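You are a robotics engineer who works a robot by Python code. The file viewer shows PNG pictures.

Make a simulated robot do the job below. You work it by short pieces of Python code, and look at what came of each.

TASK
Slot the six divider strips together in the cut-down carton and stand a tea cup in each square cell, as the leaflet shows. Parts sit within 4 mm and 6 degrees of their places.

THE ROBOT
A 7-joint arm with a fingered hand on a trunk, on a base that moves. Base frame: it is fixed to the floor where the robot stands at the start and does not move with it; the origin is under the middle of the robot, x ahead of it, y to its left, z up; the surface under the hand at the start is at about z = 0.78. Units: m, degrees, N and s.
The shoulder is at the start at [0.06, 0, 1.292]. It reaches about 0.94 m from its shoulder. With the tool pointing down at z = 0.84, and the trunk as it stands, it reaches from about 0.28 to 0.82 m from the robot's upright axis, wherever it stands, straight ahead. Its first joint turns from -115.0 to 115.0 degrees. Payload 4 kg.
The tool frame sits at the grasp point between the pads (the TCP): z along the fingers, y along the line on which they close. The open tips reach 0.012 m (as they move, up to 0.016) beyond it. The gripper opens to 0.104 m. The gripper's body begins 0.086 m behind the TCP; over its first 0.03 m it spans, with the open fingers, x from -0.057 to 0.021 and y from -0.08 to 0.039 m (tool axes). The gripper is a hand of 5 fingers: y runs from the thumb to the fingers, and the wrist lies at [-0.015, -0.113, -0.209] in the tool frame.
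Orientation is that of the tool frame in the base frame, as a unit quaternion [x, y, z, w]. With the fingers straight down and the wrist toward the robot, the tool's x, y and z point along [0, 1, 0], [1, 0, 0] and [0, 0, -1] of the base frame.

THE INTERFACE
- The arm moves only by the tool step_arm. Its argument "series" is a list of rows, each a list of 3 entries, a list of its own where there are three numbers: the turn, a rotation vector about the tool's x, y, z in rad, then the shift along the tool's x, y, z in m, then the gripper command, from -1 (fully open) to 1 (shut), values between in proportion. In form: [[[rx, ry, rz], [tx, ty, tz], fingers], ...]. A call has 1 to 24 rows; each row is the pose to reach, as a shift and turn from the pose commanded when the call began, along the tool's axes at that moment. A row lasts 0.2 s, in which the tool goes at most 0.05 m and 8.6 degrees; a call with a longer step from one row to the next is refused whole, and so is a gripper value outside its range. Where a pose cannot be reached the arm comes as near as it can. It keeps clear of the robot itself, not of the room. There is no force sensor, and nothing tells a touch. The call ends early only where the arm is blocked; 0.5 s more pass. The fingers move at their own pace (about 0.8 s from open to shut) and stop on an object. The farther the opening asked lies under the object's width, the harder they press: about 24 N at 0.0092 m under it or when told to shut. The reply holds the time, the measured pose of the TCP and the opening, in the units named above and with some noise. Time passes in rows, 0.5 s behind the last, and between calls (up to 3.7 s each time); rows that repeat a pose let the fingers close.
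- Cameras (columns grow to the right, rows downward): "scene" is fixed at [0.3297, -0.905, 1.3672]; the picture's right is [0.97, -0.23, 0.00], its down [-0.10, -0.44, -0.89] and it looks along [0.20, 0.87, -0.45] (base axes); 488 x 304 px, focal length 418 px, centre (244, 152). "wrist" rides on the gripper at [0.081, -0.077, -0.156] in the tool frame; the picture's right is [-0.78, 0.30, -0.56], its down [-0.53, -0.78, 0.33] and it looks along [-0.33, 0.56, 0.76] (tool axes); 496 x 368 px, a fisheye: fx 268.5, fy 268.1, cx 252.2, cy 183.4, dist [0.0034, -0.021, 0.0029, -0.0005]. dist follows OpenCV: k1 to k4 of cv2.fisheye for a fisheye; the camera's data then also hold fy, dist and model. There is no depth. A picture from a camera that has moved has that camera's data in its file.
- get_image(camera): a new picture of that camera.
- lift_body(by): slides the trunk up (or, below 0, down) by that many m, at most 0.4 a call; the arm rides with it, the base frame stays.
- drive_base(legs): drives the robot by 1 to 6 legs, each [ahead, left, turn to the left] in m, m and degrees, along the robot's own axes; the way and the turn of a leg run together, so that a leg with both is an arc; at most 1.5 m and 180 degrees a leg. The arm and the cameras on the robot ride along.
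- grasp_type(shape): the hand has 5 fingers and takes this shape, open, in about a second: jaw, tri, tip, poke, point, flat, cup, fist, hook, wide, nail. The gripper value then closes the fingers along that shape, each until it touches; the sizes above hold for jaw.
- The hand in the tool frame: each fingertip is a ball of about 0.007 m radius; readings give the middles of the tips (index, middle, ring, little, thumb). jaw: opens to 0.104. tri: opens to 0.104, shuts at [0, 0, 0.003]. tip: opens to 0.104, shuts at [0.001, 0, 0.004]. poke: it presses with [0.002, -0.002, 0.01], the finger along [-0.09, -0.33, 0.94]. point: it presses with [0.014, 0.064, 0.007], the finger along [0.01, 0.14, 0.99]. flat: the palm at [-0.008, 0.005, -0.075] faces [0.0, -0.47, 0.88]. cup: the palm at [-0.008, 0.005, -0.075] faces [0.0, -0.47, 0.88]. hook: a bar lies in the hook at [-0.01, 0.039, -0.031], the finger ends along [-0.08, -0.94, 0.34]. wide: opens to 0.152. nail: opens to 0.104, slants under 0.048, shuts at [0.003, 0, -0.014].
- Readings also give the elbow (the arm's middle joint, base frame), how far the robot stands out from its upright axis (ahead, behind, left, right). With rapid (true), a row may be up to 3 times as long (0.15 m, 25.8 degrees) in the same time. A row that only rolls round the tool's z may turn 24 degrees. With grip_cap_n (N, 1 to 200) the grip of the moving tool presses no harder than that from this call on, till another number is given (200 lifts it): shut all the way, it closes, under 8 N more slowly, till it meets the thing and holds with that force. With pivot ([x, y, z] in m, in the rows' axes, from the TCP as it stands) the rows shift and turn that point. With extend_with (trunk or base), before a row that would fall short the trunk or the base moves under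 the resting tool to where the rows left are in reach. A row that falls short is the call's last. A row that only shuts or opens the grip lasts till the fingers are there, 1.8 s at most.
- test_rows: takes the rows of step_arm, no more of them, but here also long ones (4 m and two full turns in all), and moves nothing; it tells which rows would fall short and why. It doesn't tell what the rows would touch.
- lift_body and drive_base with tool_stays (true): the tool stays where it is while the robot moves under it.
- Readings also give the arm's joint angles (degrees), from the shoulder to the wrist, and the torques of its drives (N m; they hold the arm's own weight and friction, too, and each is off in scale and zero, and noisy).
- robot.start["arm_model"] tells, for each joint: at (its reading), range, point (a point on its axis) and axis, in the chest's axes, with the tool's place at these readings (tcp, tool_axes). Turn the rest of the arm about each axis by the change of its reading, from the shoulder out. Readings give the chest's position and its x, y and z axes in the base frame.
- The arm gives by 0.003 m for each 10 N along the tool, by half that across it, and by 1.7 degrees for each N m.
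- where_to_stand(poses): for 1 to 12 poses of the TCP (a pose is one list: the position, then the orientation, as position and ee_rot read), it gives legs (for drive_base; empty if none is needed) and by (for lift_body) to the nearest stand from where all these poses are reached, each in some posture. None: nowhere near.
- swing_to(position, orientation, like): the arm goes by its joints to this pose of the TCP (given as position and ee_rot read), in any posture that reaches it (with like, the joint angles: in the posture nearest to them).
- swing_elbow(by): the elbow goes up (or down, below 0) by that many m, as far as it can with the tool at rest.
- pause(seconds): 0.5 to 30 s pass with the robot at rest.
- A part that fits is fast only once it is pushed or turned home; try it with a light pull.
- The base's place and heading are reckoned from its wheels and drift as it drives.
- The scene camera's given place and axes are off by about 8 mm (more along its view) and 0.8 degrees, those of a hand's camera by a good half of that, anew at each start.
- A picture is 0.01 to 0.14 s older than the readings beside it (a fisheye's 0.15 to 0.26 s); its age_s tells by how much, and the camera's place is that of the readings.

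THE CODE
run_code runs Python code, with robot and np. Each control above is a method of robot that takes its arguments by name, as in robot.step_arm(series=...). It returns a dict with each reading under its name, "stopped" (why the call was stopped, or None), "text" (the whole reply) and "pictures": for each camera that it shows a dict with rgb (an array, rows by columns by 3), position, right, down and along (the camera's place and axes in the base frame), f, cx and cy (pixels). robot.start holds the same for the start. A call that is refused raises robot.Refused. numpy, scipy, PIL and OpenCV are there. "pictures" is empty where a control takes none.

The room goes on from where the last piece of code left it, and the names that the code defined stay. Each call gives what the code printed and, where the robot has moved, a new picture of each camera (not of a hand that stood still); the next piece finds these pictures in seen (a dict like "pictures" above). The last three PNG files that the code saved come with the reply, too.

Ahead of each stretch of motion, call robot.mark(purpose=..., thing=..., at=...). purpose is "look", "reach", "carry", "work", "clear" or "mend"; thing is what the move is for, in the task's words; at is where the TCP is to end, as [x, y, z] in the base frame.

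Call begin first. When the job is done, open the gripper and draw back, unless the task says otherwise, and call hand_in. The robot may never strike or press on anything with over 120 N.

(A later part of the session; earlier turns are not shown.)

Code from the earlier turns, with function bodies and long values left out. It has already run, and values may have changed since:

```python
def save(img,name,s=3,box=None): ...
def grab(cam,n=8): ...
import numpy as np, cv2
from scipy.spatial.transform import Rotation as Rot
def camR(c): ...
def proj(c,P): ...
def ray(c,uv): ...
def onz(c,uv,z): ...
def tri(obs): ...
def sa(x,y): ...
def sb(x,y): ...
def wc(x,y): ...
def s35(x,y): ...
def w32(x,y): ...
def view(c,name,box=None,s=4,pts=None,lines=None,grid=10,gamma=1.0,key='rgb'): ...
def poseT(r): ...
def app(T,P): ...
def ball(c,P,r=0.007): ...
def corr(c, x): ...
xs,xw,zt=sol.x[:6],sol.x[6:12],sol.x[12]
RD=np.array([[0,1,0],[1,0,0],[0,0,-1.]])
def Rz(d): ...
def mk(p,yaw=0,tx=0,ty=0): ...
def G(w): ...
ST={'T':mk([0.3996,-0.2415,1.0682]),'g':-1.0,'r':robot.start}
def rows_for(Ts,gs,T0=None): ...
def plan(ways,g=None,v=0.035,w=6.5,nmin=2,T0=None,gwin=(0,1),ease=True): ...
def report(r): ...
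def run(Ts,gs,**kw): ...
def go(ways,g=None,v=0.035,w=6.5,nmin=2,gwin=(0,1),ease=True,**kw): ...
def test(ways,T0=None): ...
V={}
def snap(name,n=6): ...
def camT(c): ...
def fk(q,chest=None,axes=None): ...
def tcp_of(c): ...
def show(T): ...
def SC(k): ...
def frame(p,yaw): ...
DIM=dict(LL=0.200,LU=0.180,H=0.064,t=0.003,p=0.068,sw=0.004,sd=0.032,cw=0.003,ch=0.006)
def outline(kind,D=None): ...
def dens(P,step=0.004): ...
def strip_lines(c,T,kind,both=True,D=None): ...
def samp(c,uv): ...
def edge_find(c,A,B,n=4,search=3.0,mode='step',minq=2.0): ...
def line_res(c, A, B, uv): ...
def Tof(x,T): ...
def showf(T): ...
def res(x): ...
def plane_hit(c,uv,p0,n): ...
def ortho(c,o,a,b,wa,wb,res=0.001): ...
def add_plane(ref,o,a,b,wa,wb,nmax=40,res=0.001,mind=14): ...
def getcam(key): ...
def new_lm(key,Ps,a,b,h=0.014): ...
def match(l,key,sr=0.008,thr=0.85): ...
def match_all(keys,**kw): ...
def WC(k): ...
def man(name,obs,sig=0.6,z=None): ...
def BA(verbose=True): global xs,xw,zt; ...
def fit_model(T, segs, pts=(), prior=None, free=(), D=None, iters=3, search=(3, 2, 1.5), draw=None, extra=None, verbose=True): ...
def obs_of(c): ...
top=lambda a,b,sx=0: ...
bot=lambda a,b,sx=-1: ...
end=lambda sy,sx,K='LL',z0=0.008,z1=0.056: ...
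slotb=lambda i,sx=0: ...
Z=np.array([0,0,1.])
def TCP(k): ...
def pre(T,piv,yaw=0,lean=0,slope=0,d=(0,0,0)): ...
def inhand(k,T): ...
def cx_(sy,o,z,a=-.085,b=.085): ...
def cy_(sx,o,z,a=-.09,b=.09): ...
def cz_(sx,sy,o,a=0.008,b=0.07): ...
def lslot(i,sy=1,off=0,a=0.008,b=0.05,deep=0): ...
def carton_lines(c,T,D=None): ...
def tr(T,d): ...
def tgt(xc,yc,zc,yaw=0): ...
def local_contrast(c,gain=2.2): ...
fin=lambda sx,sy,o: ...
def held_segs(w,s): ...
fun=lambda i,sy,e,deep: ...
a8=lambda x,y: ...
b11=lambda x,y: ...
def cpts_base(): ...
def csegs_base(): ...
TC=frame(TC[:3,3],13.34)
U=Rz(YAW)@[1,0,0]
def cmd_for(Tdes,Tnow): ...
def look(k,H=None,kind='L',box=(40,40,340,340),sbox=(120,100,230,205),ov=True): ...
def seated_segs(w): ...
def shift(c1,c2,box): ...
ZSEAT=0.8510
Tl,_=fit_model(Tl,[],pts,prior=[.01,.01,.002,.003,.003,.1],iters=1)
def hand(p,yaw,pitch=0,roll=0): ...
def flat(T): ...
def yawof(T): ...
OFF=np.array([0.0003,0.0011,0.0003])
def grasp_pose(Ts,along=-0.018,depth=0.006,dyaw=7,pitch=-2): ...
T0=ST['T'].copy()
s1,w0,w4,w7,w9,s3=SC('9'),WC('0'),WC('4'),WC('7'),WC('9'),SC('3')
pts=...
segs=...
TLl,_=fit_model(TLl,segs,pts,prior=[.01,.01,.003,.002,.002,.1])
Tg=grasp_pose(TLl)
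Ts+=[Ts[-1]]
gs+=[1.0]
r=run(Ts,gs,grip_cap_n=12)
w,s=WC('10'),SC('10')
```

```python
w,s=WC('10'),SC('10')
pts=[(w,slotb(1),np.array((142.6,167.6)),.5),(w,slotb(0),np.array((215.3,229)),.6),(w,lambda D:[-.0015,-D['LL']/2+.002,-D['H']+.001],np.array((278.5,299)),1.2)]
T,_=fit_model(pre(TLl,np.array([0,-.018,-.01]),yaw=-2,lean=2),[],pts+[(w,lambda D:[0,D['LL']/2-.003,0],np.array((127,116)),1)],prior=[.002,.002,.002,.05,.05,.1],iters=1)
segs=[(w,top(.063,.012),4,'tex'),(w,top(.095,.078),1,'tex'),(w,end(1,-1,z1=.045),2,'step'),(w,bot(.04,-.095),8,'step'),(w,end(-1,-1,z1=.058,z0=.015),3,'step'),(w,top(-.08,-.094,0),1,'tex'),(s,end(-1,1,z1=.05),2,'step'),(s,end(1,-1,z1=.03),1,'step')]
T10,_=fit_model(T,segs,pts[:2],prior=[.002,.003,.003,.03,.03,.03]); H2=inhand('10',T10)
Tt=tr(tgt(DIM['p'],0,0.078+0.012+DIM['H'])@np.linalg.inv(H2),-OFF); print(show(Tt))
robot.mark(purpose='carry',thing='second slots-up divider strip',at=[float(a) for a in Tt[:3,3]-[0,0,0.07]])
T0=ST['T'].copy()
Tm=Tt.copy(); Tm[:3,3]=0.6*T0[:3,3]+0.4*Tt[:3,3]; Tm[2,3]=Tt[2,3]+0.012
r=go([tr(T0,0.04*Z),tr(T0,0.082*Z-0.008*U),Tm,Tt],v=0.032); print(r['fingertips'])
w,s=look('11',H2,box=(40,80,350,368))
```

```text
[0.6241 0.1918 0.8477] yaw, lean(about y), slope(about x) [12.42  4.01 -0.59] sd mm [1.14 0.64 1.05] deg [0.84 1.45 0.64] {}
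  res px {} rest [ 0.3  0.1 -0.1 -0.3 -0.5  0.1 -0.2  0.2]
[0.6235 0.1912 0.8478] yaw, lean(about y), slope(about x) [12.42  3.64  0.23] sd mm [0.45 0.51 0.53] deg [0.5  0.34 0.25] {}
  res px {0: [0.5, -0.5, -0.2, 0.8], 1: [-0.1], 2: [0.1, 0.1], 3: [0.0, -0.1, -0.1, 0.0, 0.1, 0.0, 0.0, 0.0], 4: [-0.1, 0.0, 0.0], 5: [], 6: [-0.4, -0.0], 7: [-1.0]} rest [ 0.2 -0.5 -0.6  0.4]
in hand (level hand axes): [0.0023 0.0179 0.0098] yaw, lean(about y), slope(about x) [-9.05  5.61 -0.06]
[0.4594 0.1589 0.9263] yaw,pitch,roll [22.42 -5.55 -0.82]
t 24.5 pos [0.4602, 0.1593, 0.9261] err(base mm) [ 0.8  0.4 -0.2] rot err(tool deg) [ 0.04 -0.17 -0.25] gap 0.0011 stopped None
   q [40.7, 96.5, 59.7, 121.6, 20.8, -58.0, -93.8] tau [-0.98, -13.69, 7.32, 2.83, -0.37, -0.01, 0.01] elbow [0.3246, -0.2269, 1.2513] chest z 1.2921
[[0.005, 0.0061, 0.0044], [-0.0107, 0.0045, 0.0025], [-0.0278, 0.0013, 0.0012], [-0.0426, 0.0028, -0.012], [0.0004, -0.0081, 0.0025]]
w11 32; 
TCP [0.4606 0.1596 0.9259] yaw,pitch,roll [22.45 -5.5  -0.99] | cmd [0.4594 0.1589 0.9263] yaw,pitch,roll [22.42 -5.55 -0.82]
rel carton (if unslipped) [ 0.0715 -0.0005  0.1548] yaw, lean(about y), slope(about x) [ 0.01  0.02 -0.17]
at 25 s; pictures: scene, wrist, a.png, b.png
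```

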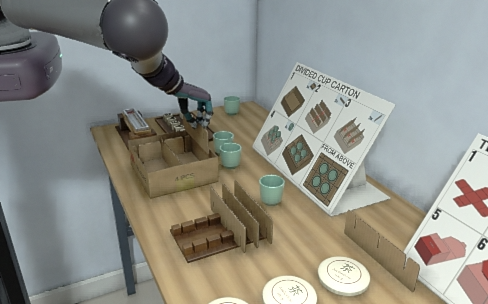

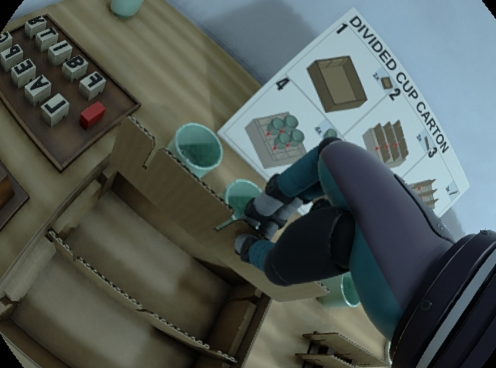

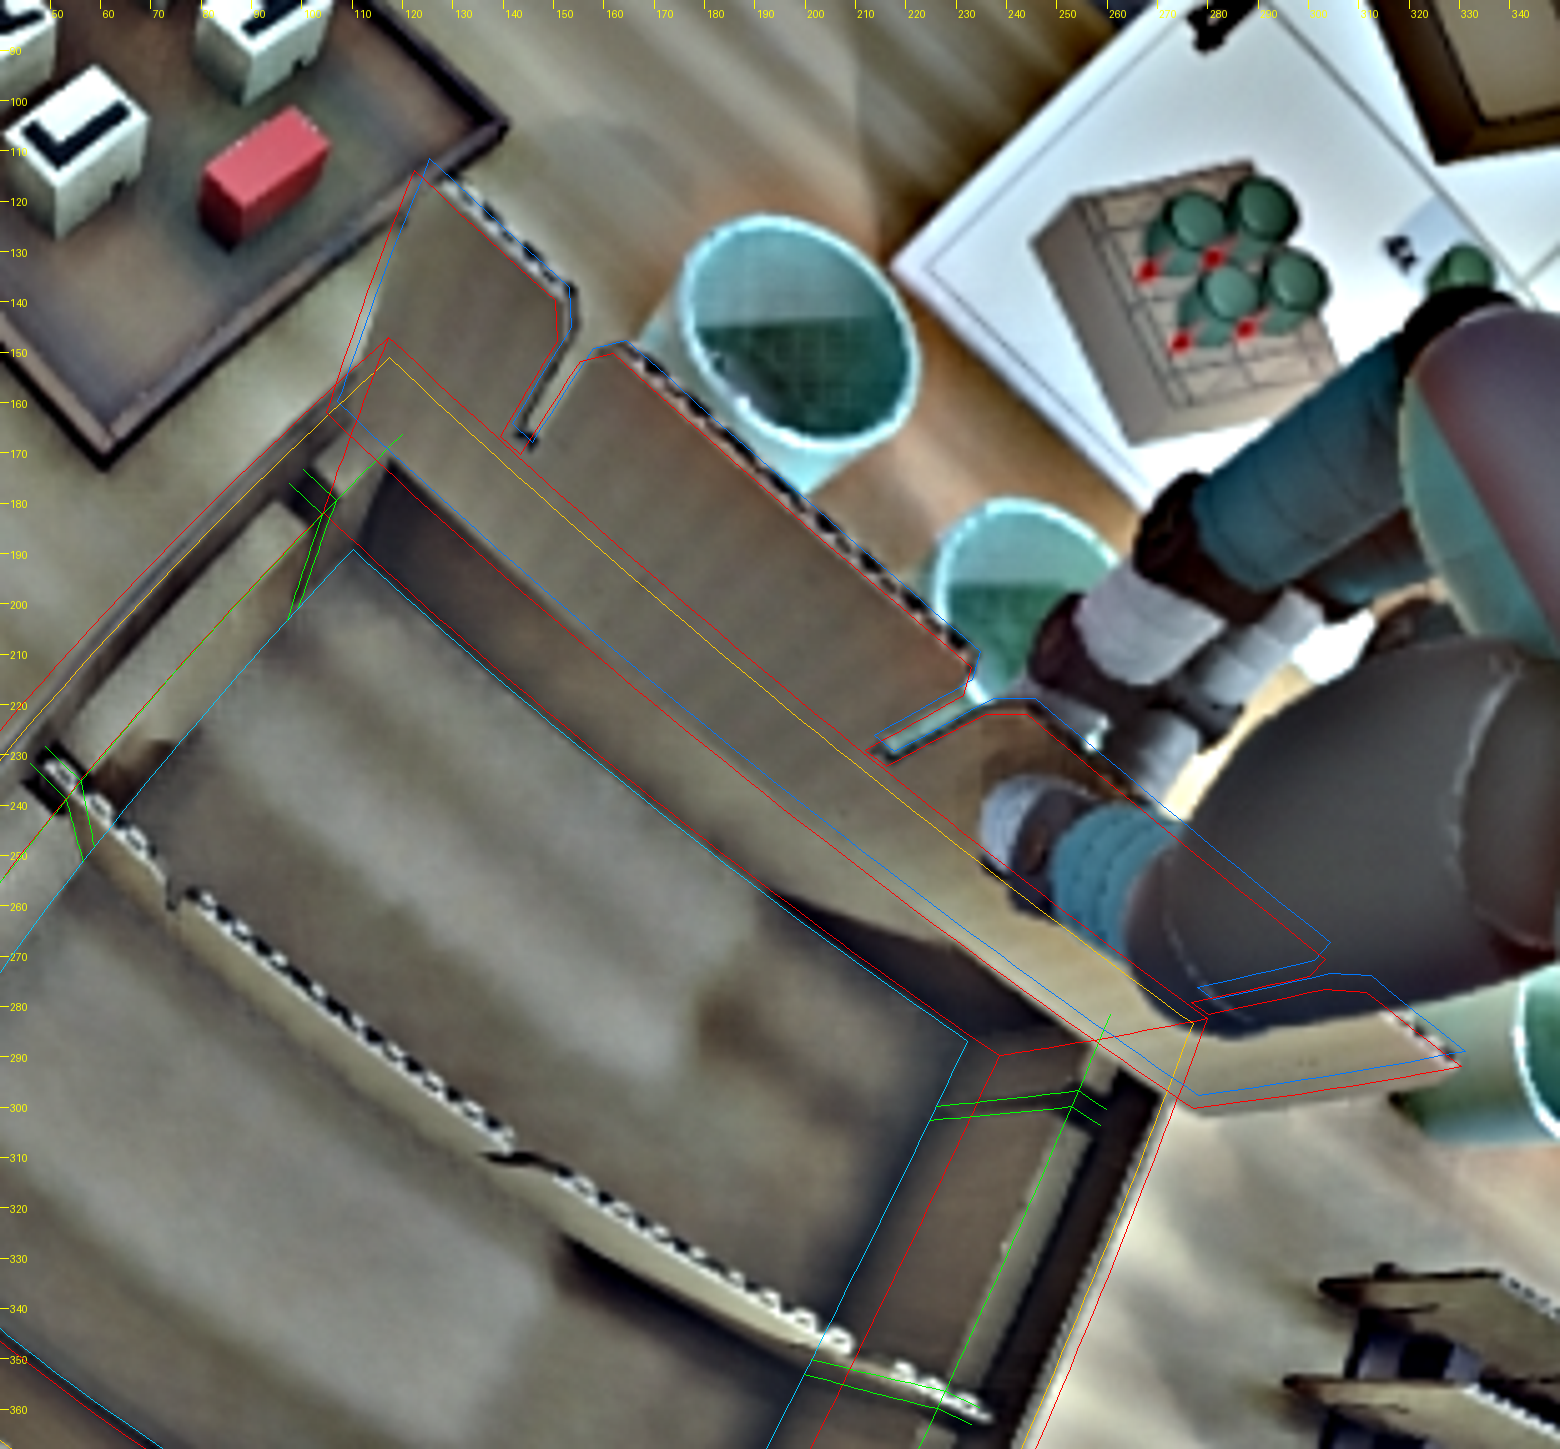

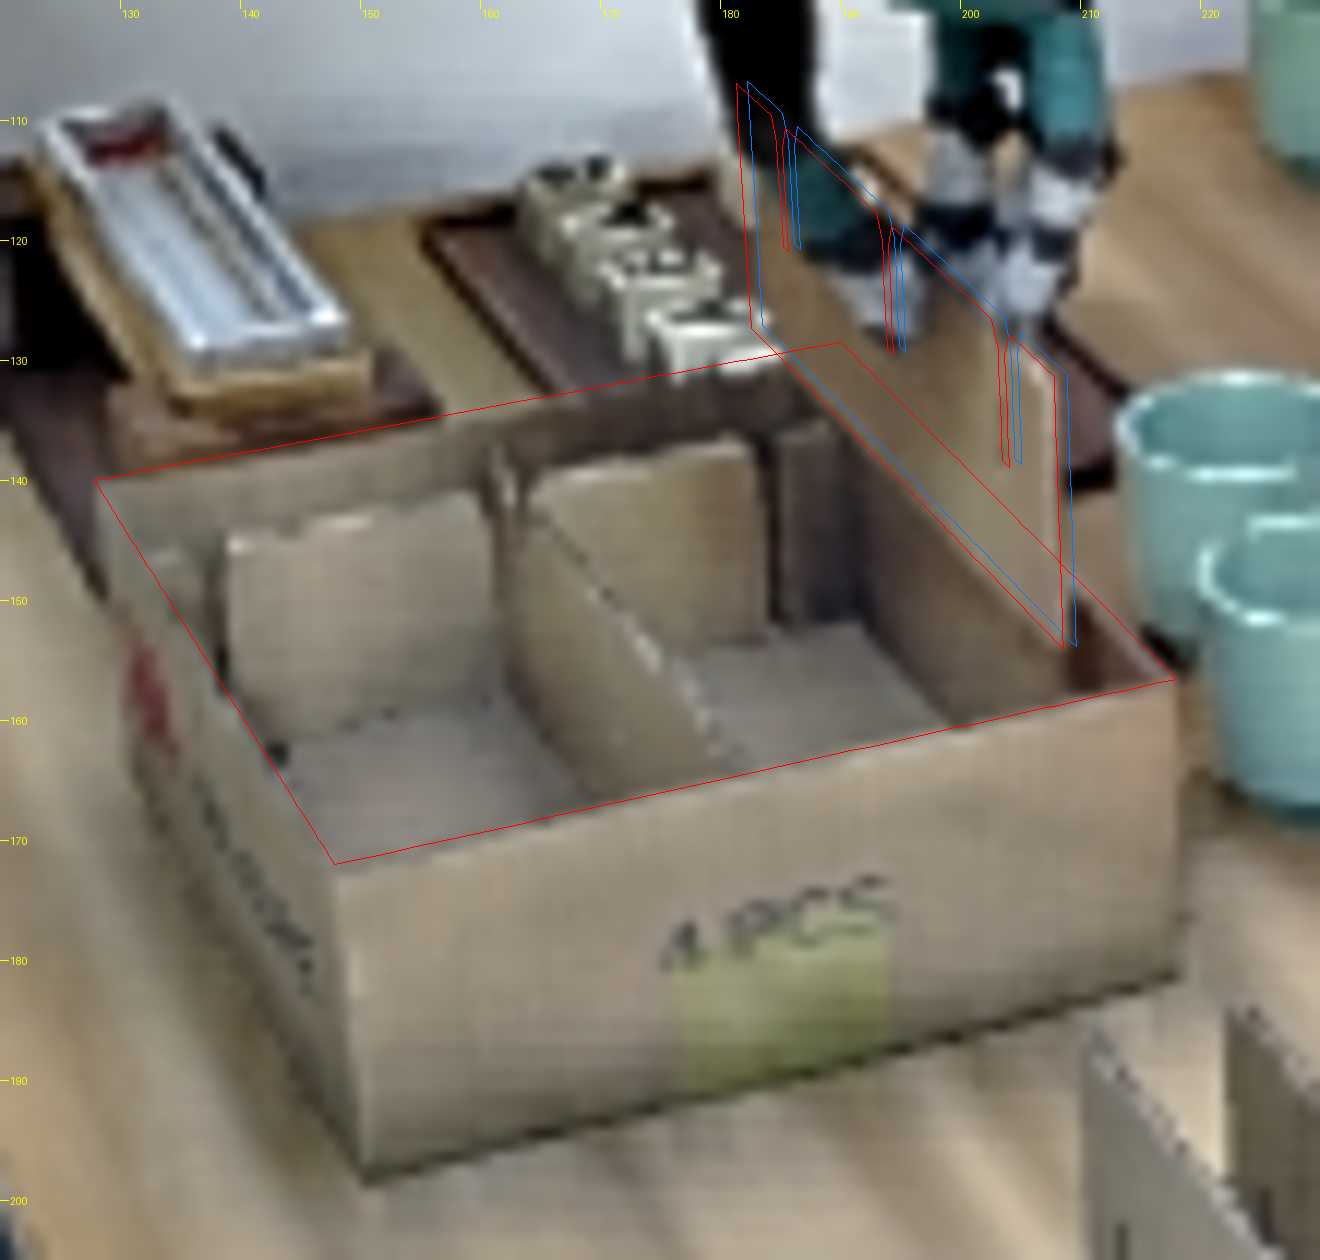

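```python
from matplotlib.path import Path as MPath
```

```text
Traceback (most recent call last):
  File "code32", line 2, in <module>
    from matplotlib.path import Path as MPath
ModuleNotFoundError: No module named 'matplotlib'
at 25 s; pictures: none, as the robot has not moved
```

```python
HAND=np.array([(236,219),(244,198),(262,190),(264,172),(315,138),(335,132),(400,172),(455,236),(496,222),(496,368),(386,368),(386,335),(345,277),(285,290),(262,280),(250,265),(232,256),(232,236)],np.float32)
PLACED=[('L',frame([0,0,ZSEAT-TC[2,3]],0))]
def rects_strip(T,kind,m=0.0):
    L=DIM['LL'] if kind=='L' else DIM['LU']; return [(app(T,[0,-L/2-m,m])[0],T[:3,1]*(L+2*m),-T[:3,2]*(DIM['H']+2*m))]
def rects_carton(T):
    a,b,h=DIM['A']/2-.0015,DIM['B']/2-.0015,DIM['Hc']+.001; R=T[:3,:3]; o=[]
    for sx in(-1,1): o.append((app(T,[sx*a,-b,0])[0],R[:,1]*2*b,R[:,2]*h))
    for sy in(-1,1): o.append((app(T,[-a,sy*b,0])[0],R[:,0]*2*a,R[:,2]*h))
    return o
def hidden(c,P,rects,handmask=True,eps=0.004):
    p=np.array(c['position']); d=P-p; dist=np.linalg.norm(d)
    for o,a,b in rects:
        try: t,u,v=np.linalg.solve(np.c_[d,-a,-b],o-p)
        except np.linalg.LinAlgError: continue
        if 0<t<1-eps/dist and 0<=u<=1 and 0<=v<=1: return True
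    if c.get('model')=='fisheye':
        uv=proj(c,P)[0]
        if np.hypot(uv[0]-252,uv[1]-183)>268 or uv[0]<5 or uv[1]<5 or uv[0]>491 or uv[1]>363: return True
        if handmask and cv2.pointPolygonTest(HAND,(float(uv[0]),float(uv[1])),True)>-2: return True
    return False
def vis(c,T,fn,n,mode,rects,sig=0.4,eps=0.004):
    out=[]
    for i in range(n):
        f=(lambda D,i=i:(lambda A,B:[A+(B-A)*i/n,A+(B-A)*(i+1)/n])(*np.array(fn(D),float)))
        A,B=app(T,f(DIM))
        if not any(hidden(c,A+(B-A)*t,rects,eps=eps) for t in (-0.1,0.5,1.1)): out.append((c,f,1,mode,sig))
    return out
def world_rects(held=None):
    R=rects_carton(TC)
    for kind,Tr_ in PLACED: R+=rects_strip(TC@Tr_,kind,0.001)
    if held is not None: R+=rects_strip(held[1],held[0],0.003)
    return R
def carton_auto(w,held=None,prior=(.002,.002,.0007,.001,.001,.01)):
    R=world_rects(held); segs=[]; p=DIM['p']; used=[round(Tr_[0,3]/p) for k,Tr_ in PLACED if k=='L']
    for sy in(-1,1):
        for i in(-1,0,1):
            if i not in used: segs+=vis(w,TC,lslot(i,sy,a=.01,b=.045),2,'dark',R)
        for a,b in[(-p+.009,-.009),(.009,p-.009)]: segs+=vis(w,TC,cx_(sy,0,'hl',a,b),3,'step',R)
    for kind,Tr_ in PLACED:
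        for a,b in ([(-p+.009,-.009),(.009,p-.009)]):
            segs+=vis(w,TC,(lambda D,Tr_=Tr_,a=a,b=b:app(Tr_,[[0,a,0],[0,b,0]])),3,'tex',R,0.6)
    T,_=fit_model(TC,segs,prior=prior,search=(2.5,1.8,1.5)); return T
w,s=WC('11'),SC('11')
TCw=carton_auto(w,('L',TCP('11')@H2)); pc=obs_of(w)
def slot_pts(w,T,kind='L'):
    out=[]
    for i in (1,0):
        uv0=proj(w,app(T,slotb(i)(DIM)))[0]; g=cv2.GaussianBlur(w['f32'].mean(2).astype(np.float32),(0,0),1.0); x0,y0=int(uv0[0])-3,int(uv0[1])-3
        sub=cv2.resize(g[y0:y0+7,x0:x0+7],None,fx=8,fy=8,interpolation=cv2.INTER_CUBIC); j,k=np.unravel_index(sub.argmin(),sub.shape); out.append((w,slotb(i),np.array([x0+(k+.5)/8,y0+(j+.5)/8]),.6 if i else 1.0))
    return out
T=TCP('11')@H2; print([p[2] for p in slot_pts(w,T)])
T11,_=fit_model(T,held_segs(w,s)+[(s,end(-1,0,z1=.05),3,'bright')],slot_pts(w,T),prior=[.001,.001,.001,.03,.03,.03]); H=inhand('11',T11); print('rel carton',showf(np.linalg.inv(TCw)@T11),'\n rel old',showf(np.linalg.inv(TC)@T11))
view(local_contrast(w),'a.png',(40,90,350,368),5.2,lines=carton_lines(w,TCw)+strip_lines(w,T11,'L'),pts=pc+obs_of(w)); view(local_contrast(s,1.6),'b.png',(165,95,230,165),16,lines=strip_lines(s,T11,'L'))
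```

```text
[0.3857 0.1611 0.7792] yaw, lean(about y), slope(about x) [13.41  0.02  0.  ] sd mm [0.24 0.18 0.52] deg [0.06 0.06 0.13] {}
  res px {0: [0.5], 1: [0.1], 2: [-0.0], 3: [-0.4], 4: [-0.2], 5: [-0.6], 6: [-0.4], 7: [-0.3], 8: [-0.2], 9: [-0.2], 10: [-0.2], 11: [0.7], 12: [1.1], 13: [0.4], 14: [0.3], 15: [0.5], 16: [0.2], 17: [0.2], 18: [0.2], 19: [0.2]} rest []
[array([144.6875, 167.0625]), array([217.8125, 230.9375])]
[0.4554 0.1769 0.9354] yaw, lean(about y), slope(about x) [11.71 -0.02 -1.19] sd mm [0.38 0.51 0.48] deg [0.39 0.23 0.24] {}
  res px {0: [0.3, -0.2, 0.3, -0.5], 1: [0.1], 2: [-0.1, -0.0, -0.0], 3: [-0.2, -0.2, 0.2, -0.4, -0.3, 0.4, -0.0, 0.1, 0.0, 0.1], 4: [0.3, 0.1, 0.1], 5: [-0.1], 6: [-0.1, -0.4], 7: [0.4, 0.5, 0.7]} rest [ 0.1 -0.5 -2.1 -1.5]
in hand (level hand axes): [0.0027 0.0178 0.0096] yaw, lean(about y), slope(about x) [-10.69   5.57  -1.24]
rel carton [ 0.0714 -0.0007  0.1562] yaw, lean(about y), slope(about x) [-1.7  -0.04 -1.19] 
 rel old [ 0.072  -0.0006  0.1545] yaw, lean(about y), slope(about x) [-1.63 -0.02 -1.19]
at 25 s; pictures: a.png, b.png
```

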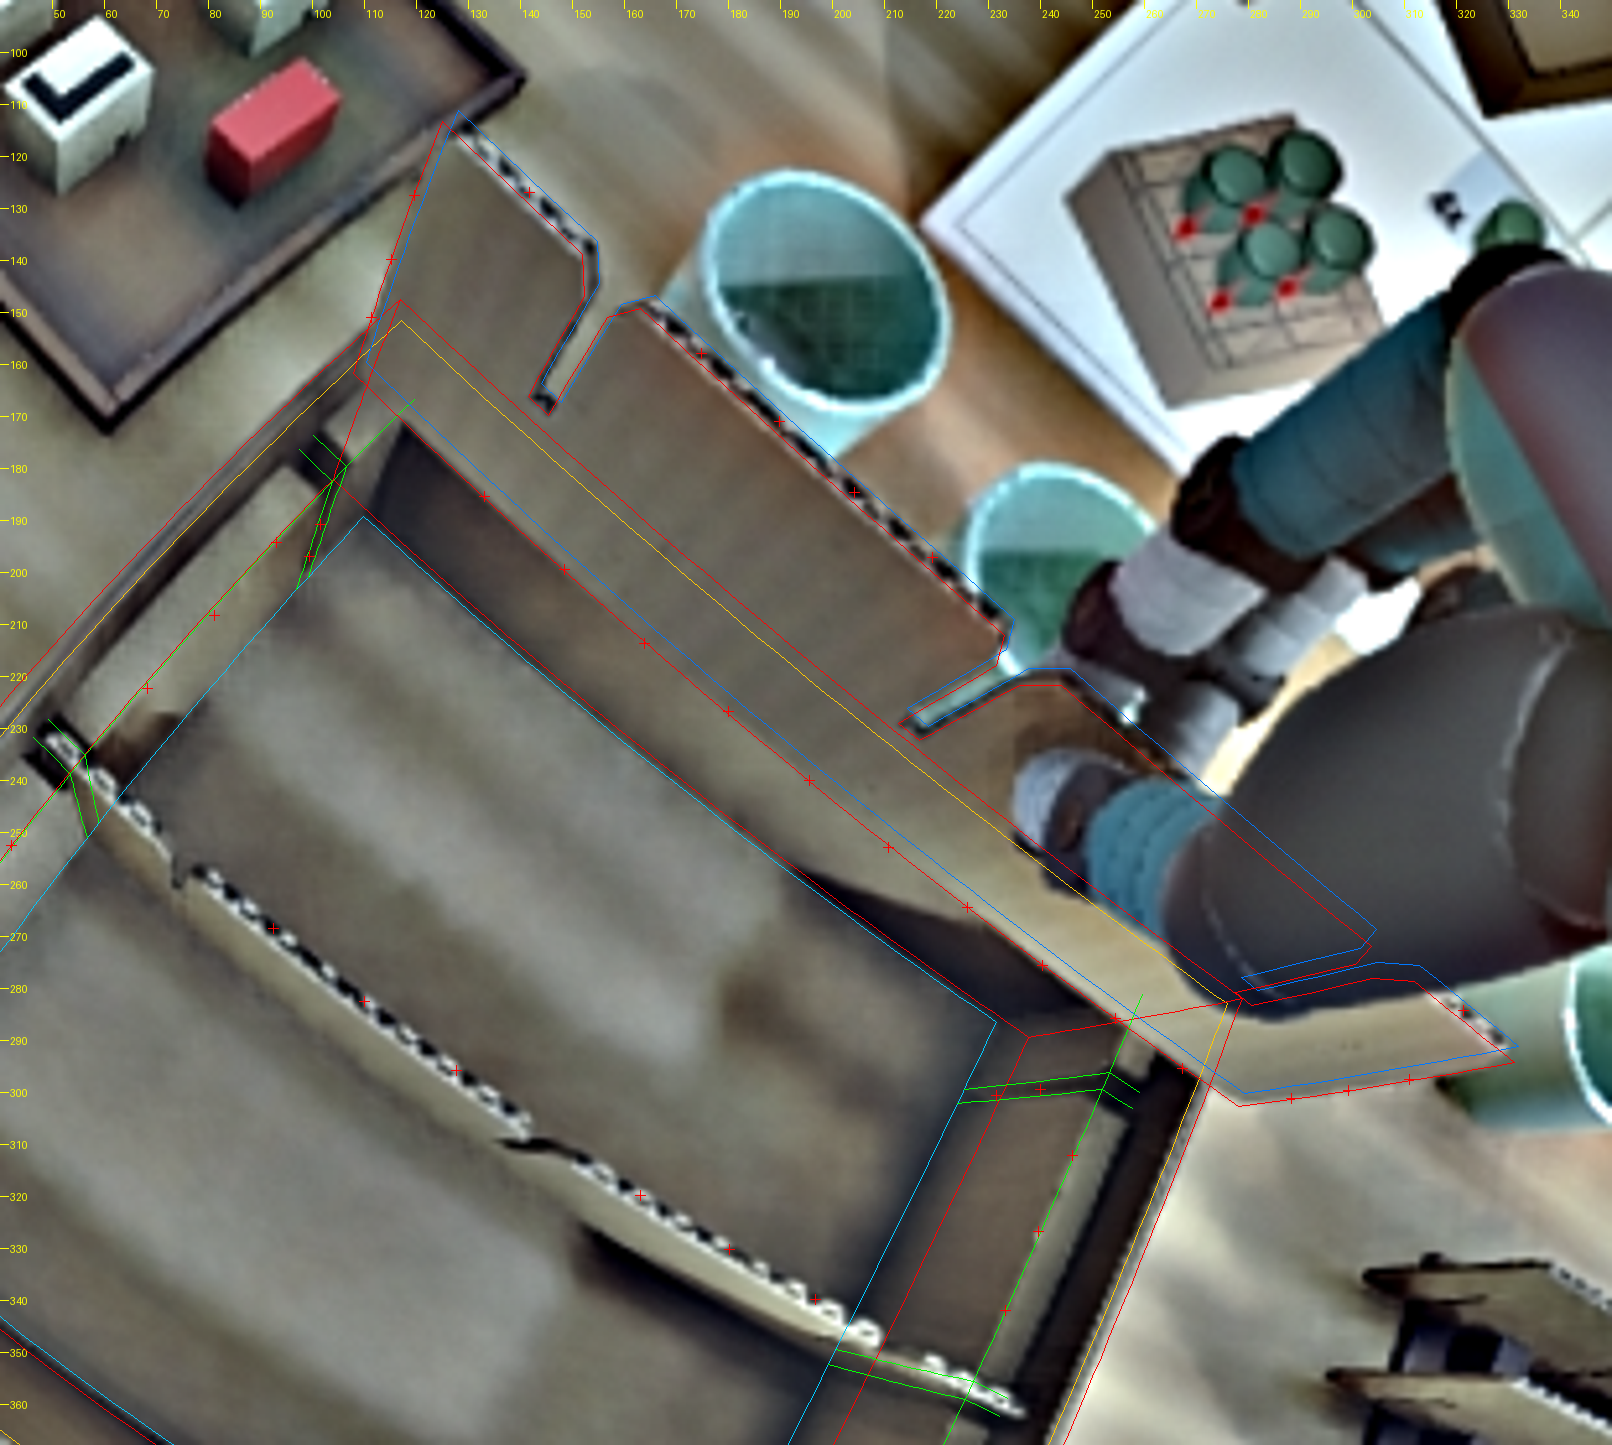

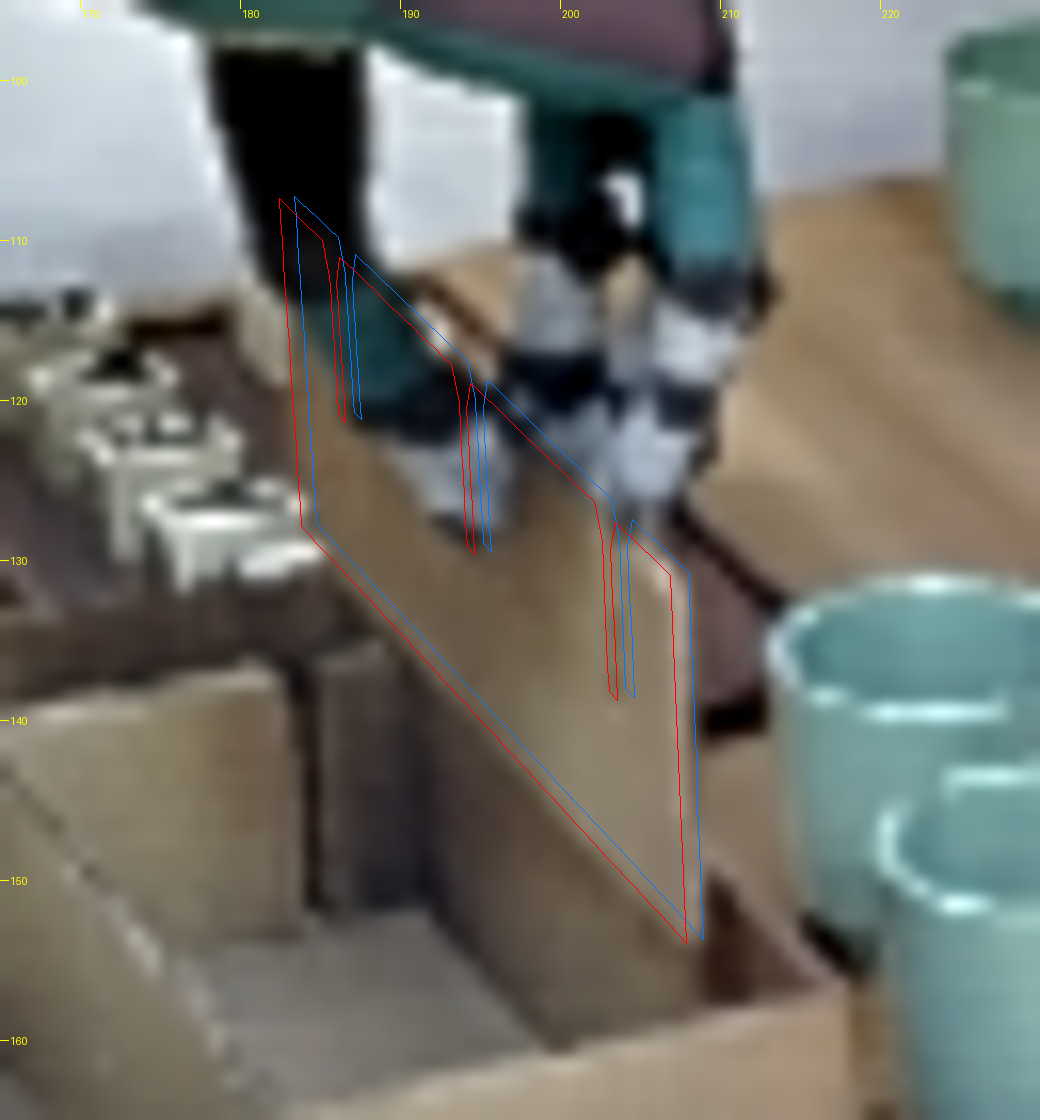

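```python
H2=H
def tg(Tc,xc,yc,ztop,yaw=0):
    T=flat(Tc)@frame([xc,yc,0],yaw); T[2,3]=ztop; return T
Ta=cmd_for(tg(TCw,DIM['p'],0,0.863+DIM['H']),T11); Tb=cmd_for(tg(TCw,DIM['p'],0,0.873),T11); print(show(Tb))
r=go([Ta,Tb],v=0.009); print(r['fingertips'])
w,s=look('12',H2,box=(40,60,360,368))
```

```text
[0.4591 0.1598 0.8635] yaw,pitch,roll [24.01 -5.75  0.36]
t 26.9 pos [0.459, 0.1609, 0.8637] err(base mm) [-0.1  1.1  0.2] rot err(tool deg) [0.24 0.21 0.17] gap 0.0004 stopped None
   q [41.4, 103.2, 53.4, 115.4, 11.3, -52.2, -91.8] tau [-1.66, -12.73, 6.83, 3.73, -0.44, 0.06, 0.06] elbow [0.3169, -0.2242, 1.2134] chest z 1.2907
[[0.0077, 0.0056, 0.0038], [-0.0108, 0.0049, 0.0033], [-0.0278, 0.0013, 0.0012], [-0.0426, 0.0028, -0.012], [0.0004, -0.0081, 0.0025]]
w12 36; 
TCP [0.4589 0.1598 0.8628] yaw,pitch,roll [23.93 -5.76  0.47] | cmd [0.4591 0.1598 0.8635] yaw,pitch,roll [24.01 -5.75  0.36]
rel carton (if unslipped) [ 0.0699 -0.0003  0.0919] yaw, lean(about y), slope(about x) [-0.   -0.    0.28]
at 27 s; pictures: scene, wrist, a.png, b.png
```

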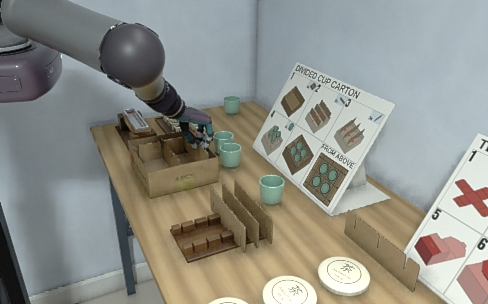

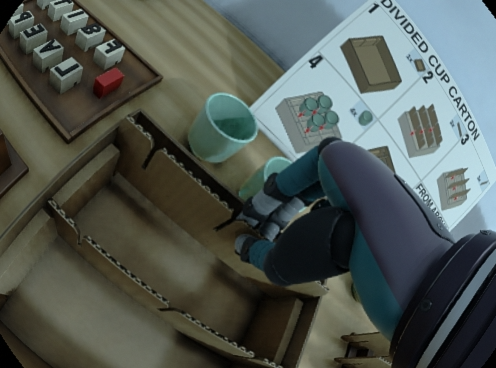

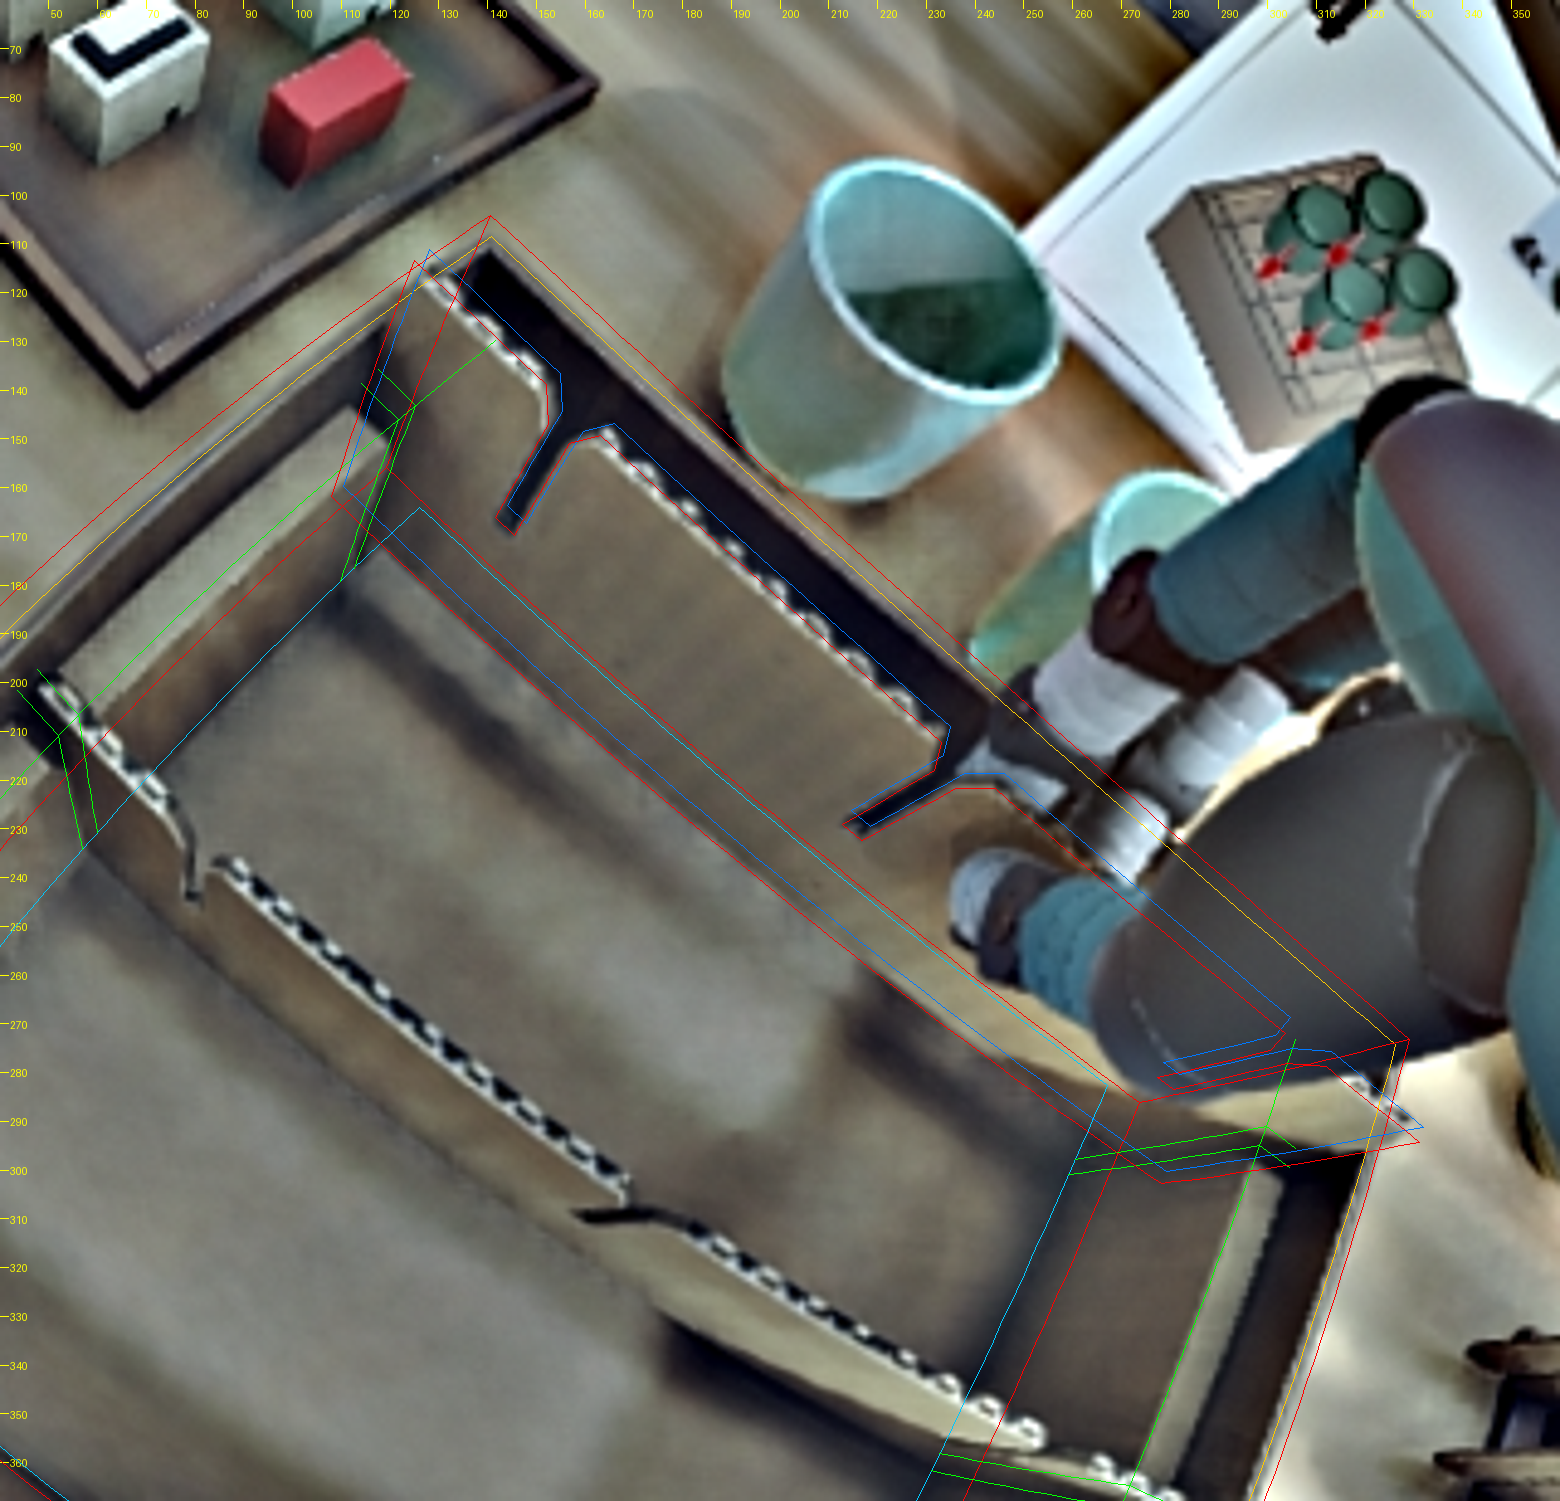

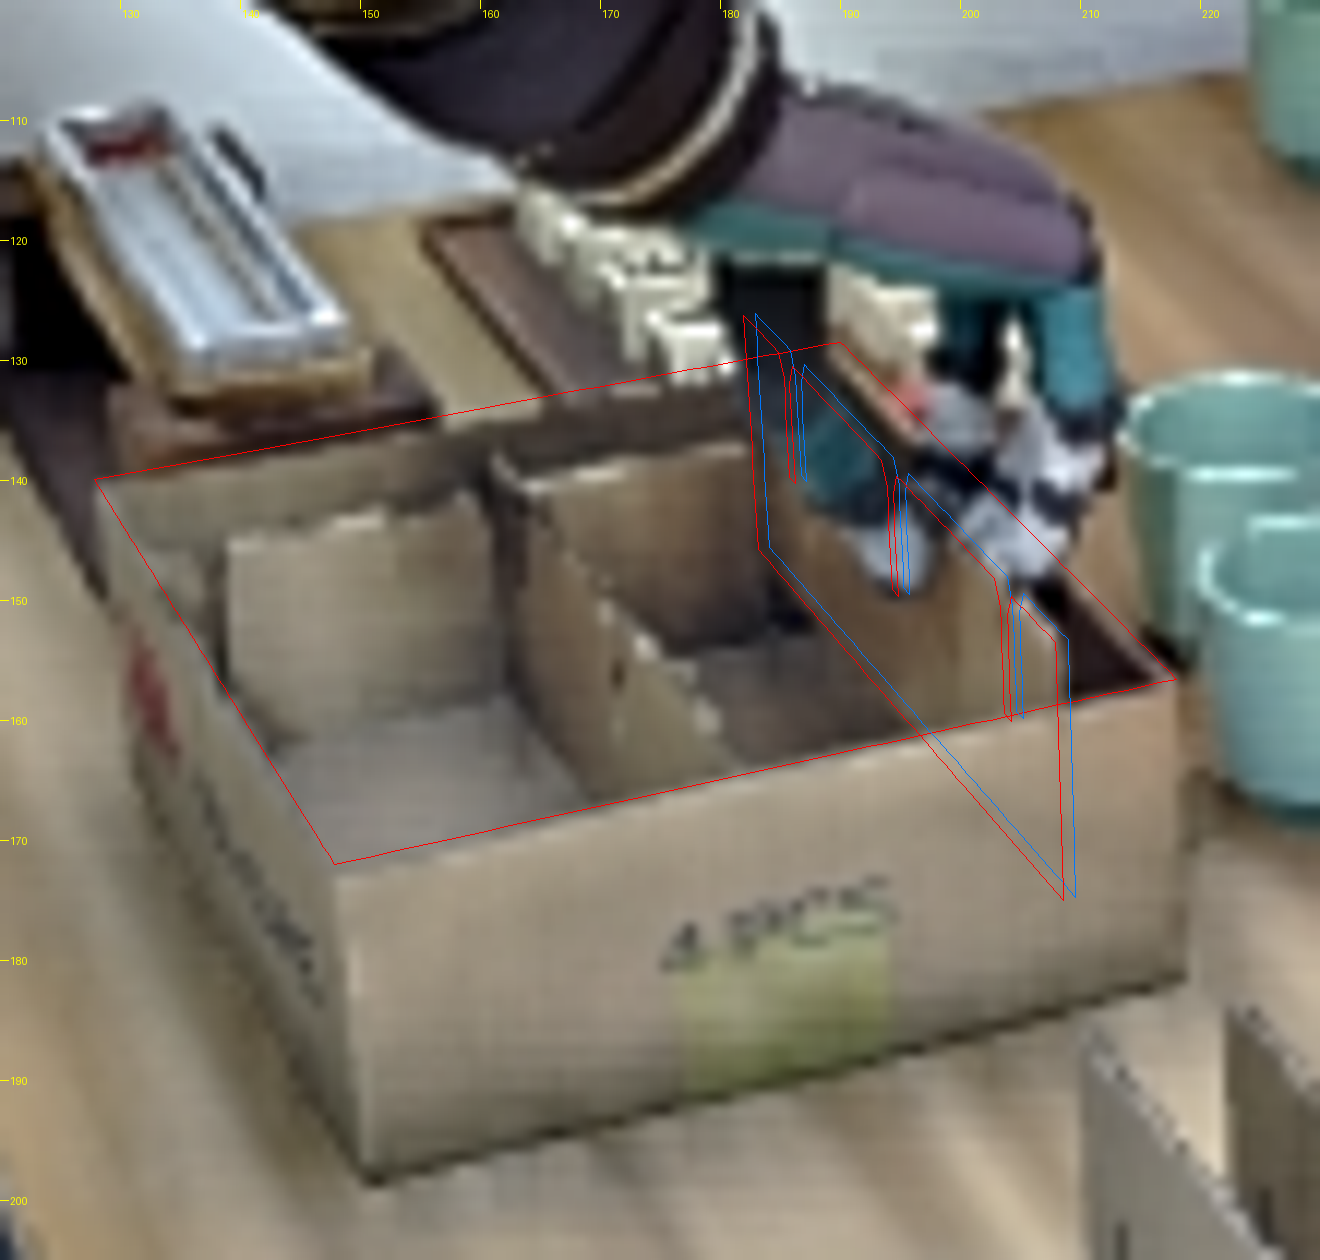

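```python
r=run([ST['T'].copy()],[G(0.009)]); print(r['fingertips'])
w,s=snap('13'); match_all(['w13']); BA(False); w,s=WC('13'),SC('13')
Ts_=tg(TC,DIM['p'],0,ZSEAT)
view(local_contrast(w),'a.png',(40,60,360,368),5,lines=strip_lines(w,Ts_,'L')+strip_lines(w,tg(TC,0,0,ZSEAT),'L')); view(local_contrast(s,1.6),'b.png',(120,100,230,205),12,lines=strip_lines(s,Ts_,'L'))
```

```text
t 28.2 pos [0.459, 0.1613, 0.8634] err(base mm) [-0.1  1.5 -0.1] rot err(tool deg) [ 0.08  0.18 -0.08] gap 0.0087 stopped None
   q [41.3, 103.2, 53.4, 115.3, 11.2, -52.2, -91.8] tau [-0.82, -13.56, 7.21, 3.93, -0.4, -0.06, 0.05] elbow [0.3169, -0.2242, 1.2134] chest z 1.2907
[[0.0056, 0.0114, 0.0043], [-0.0104, 0.0109, 0.0042], [-0.0274, 0.0108, 0.0002], [-0.043, 0.014, -0.0121], [0.0007, -0.0125, 0.003]]
w13 36;
at 28 s; pictures: scene, wrist, a.png, b.png
```

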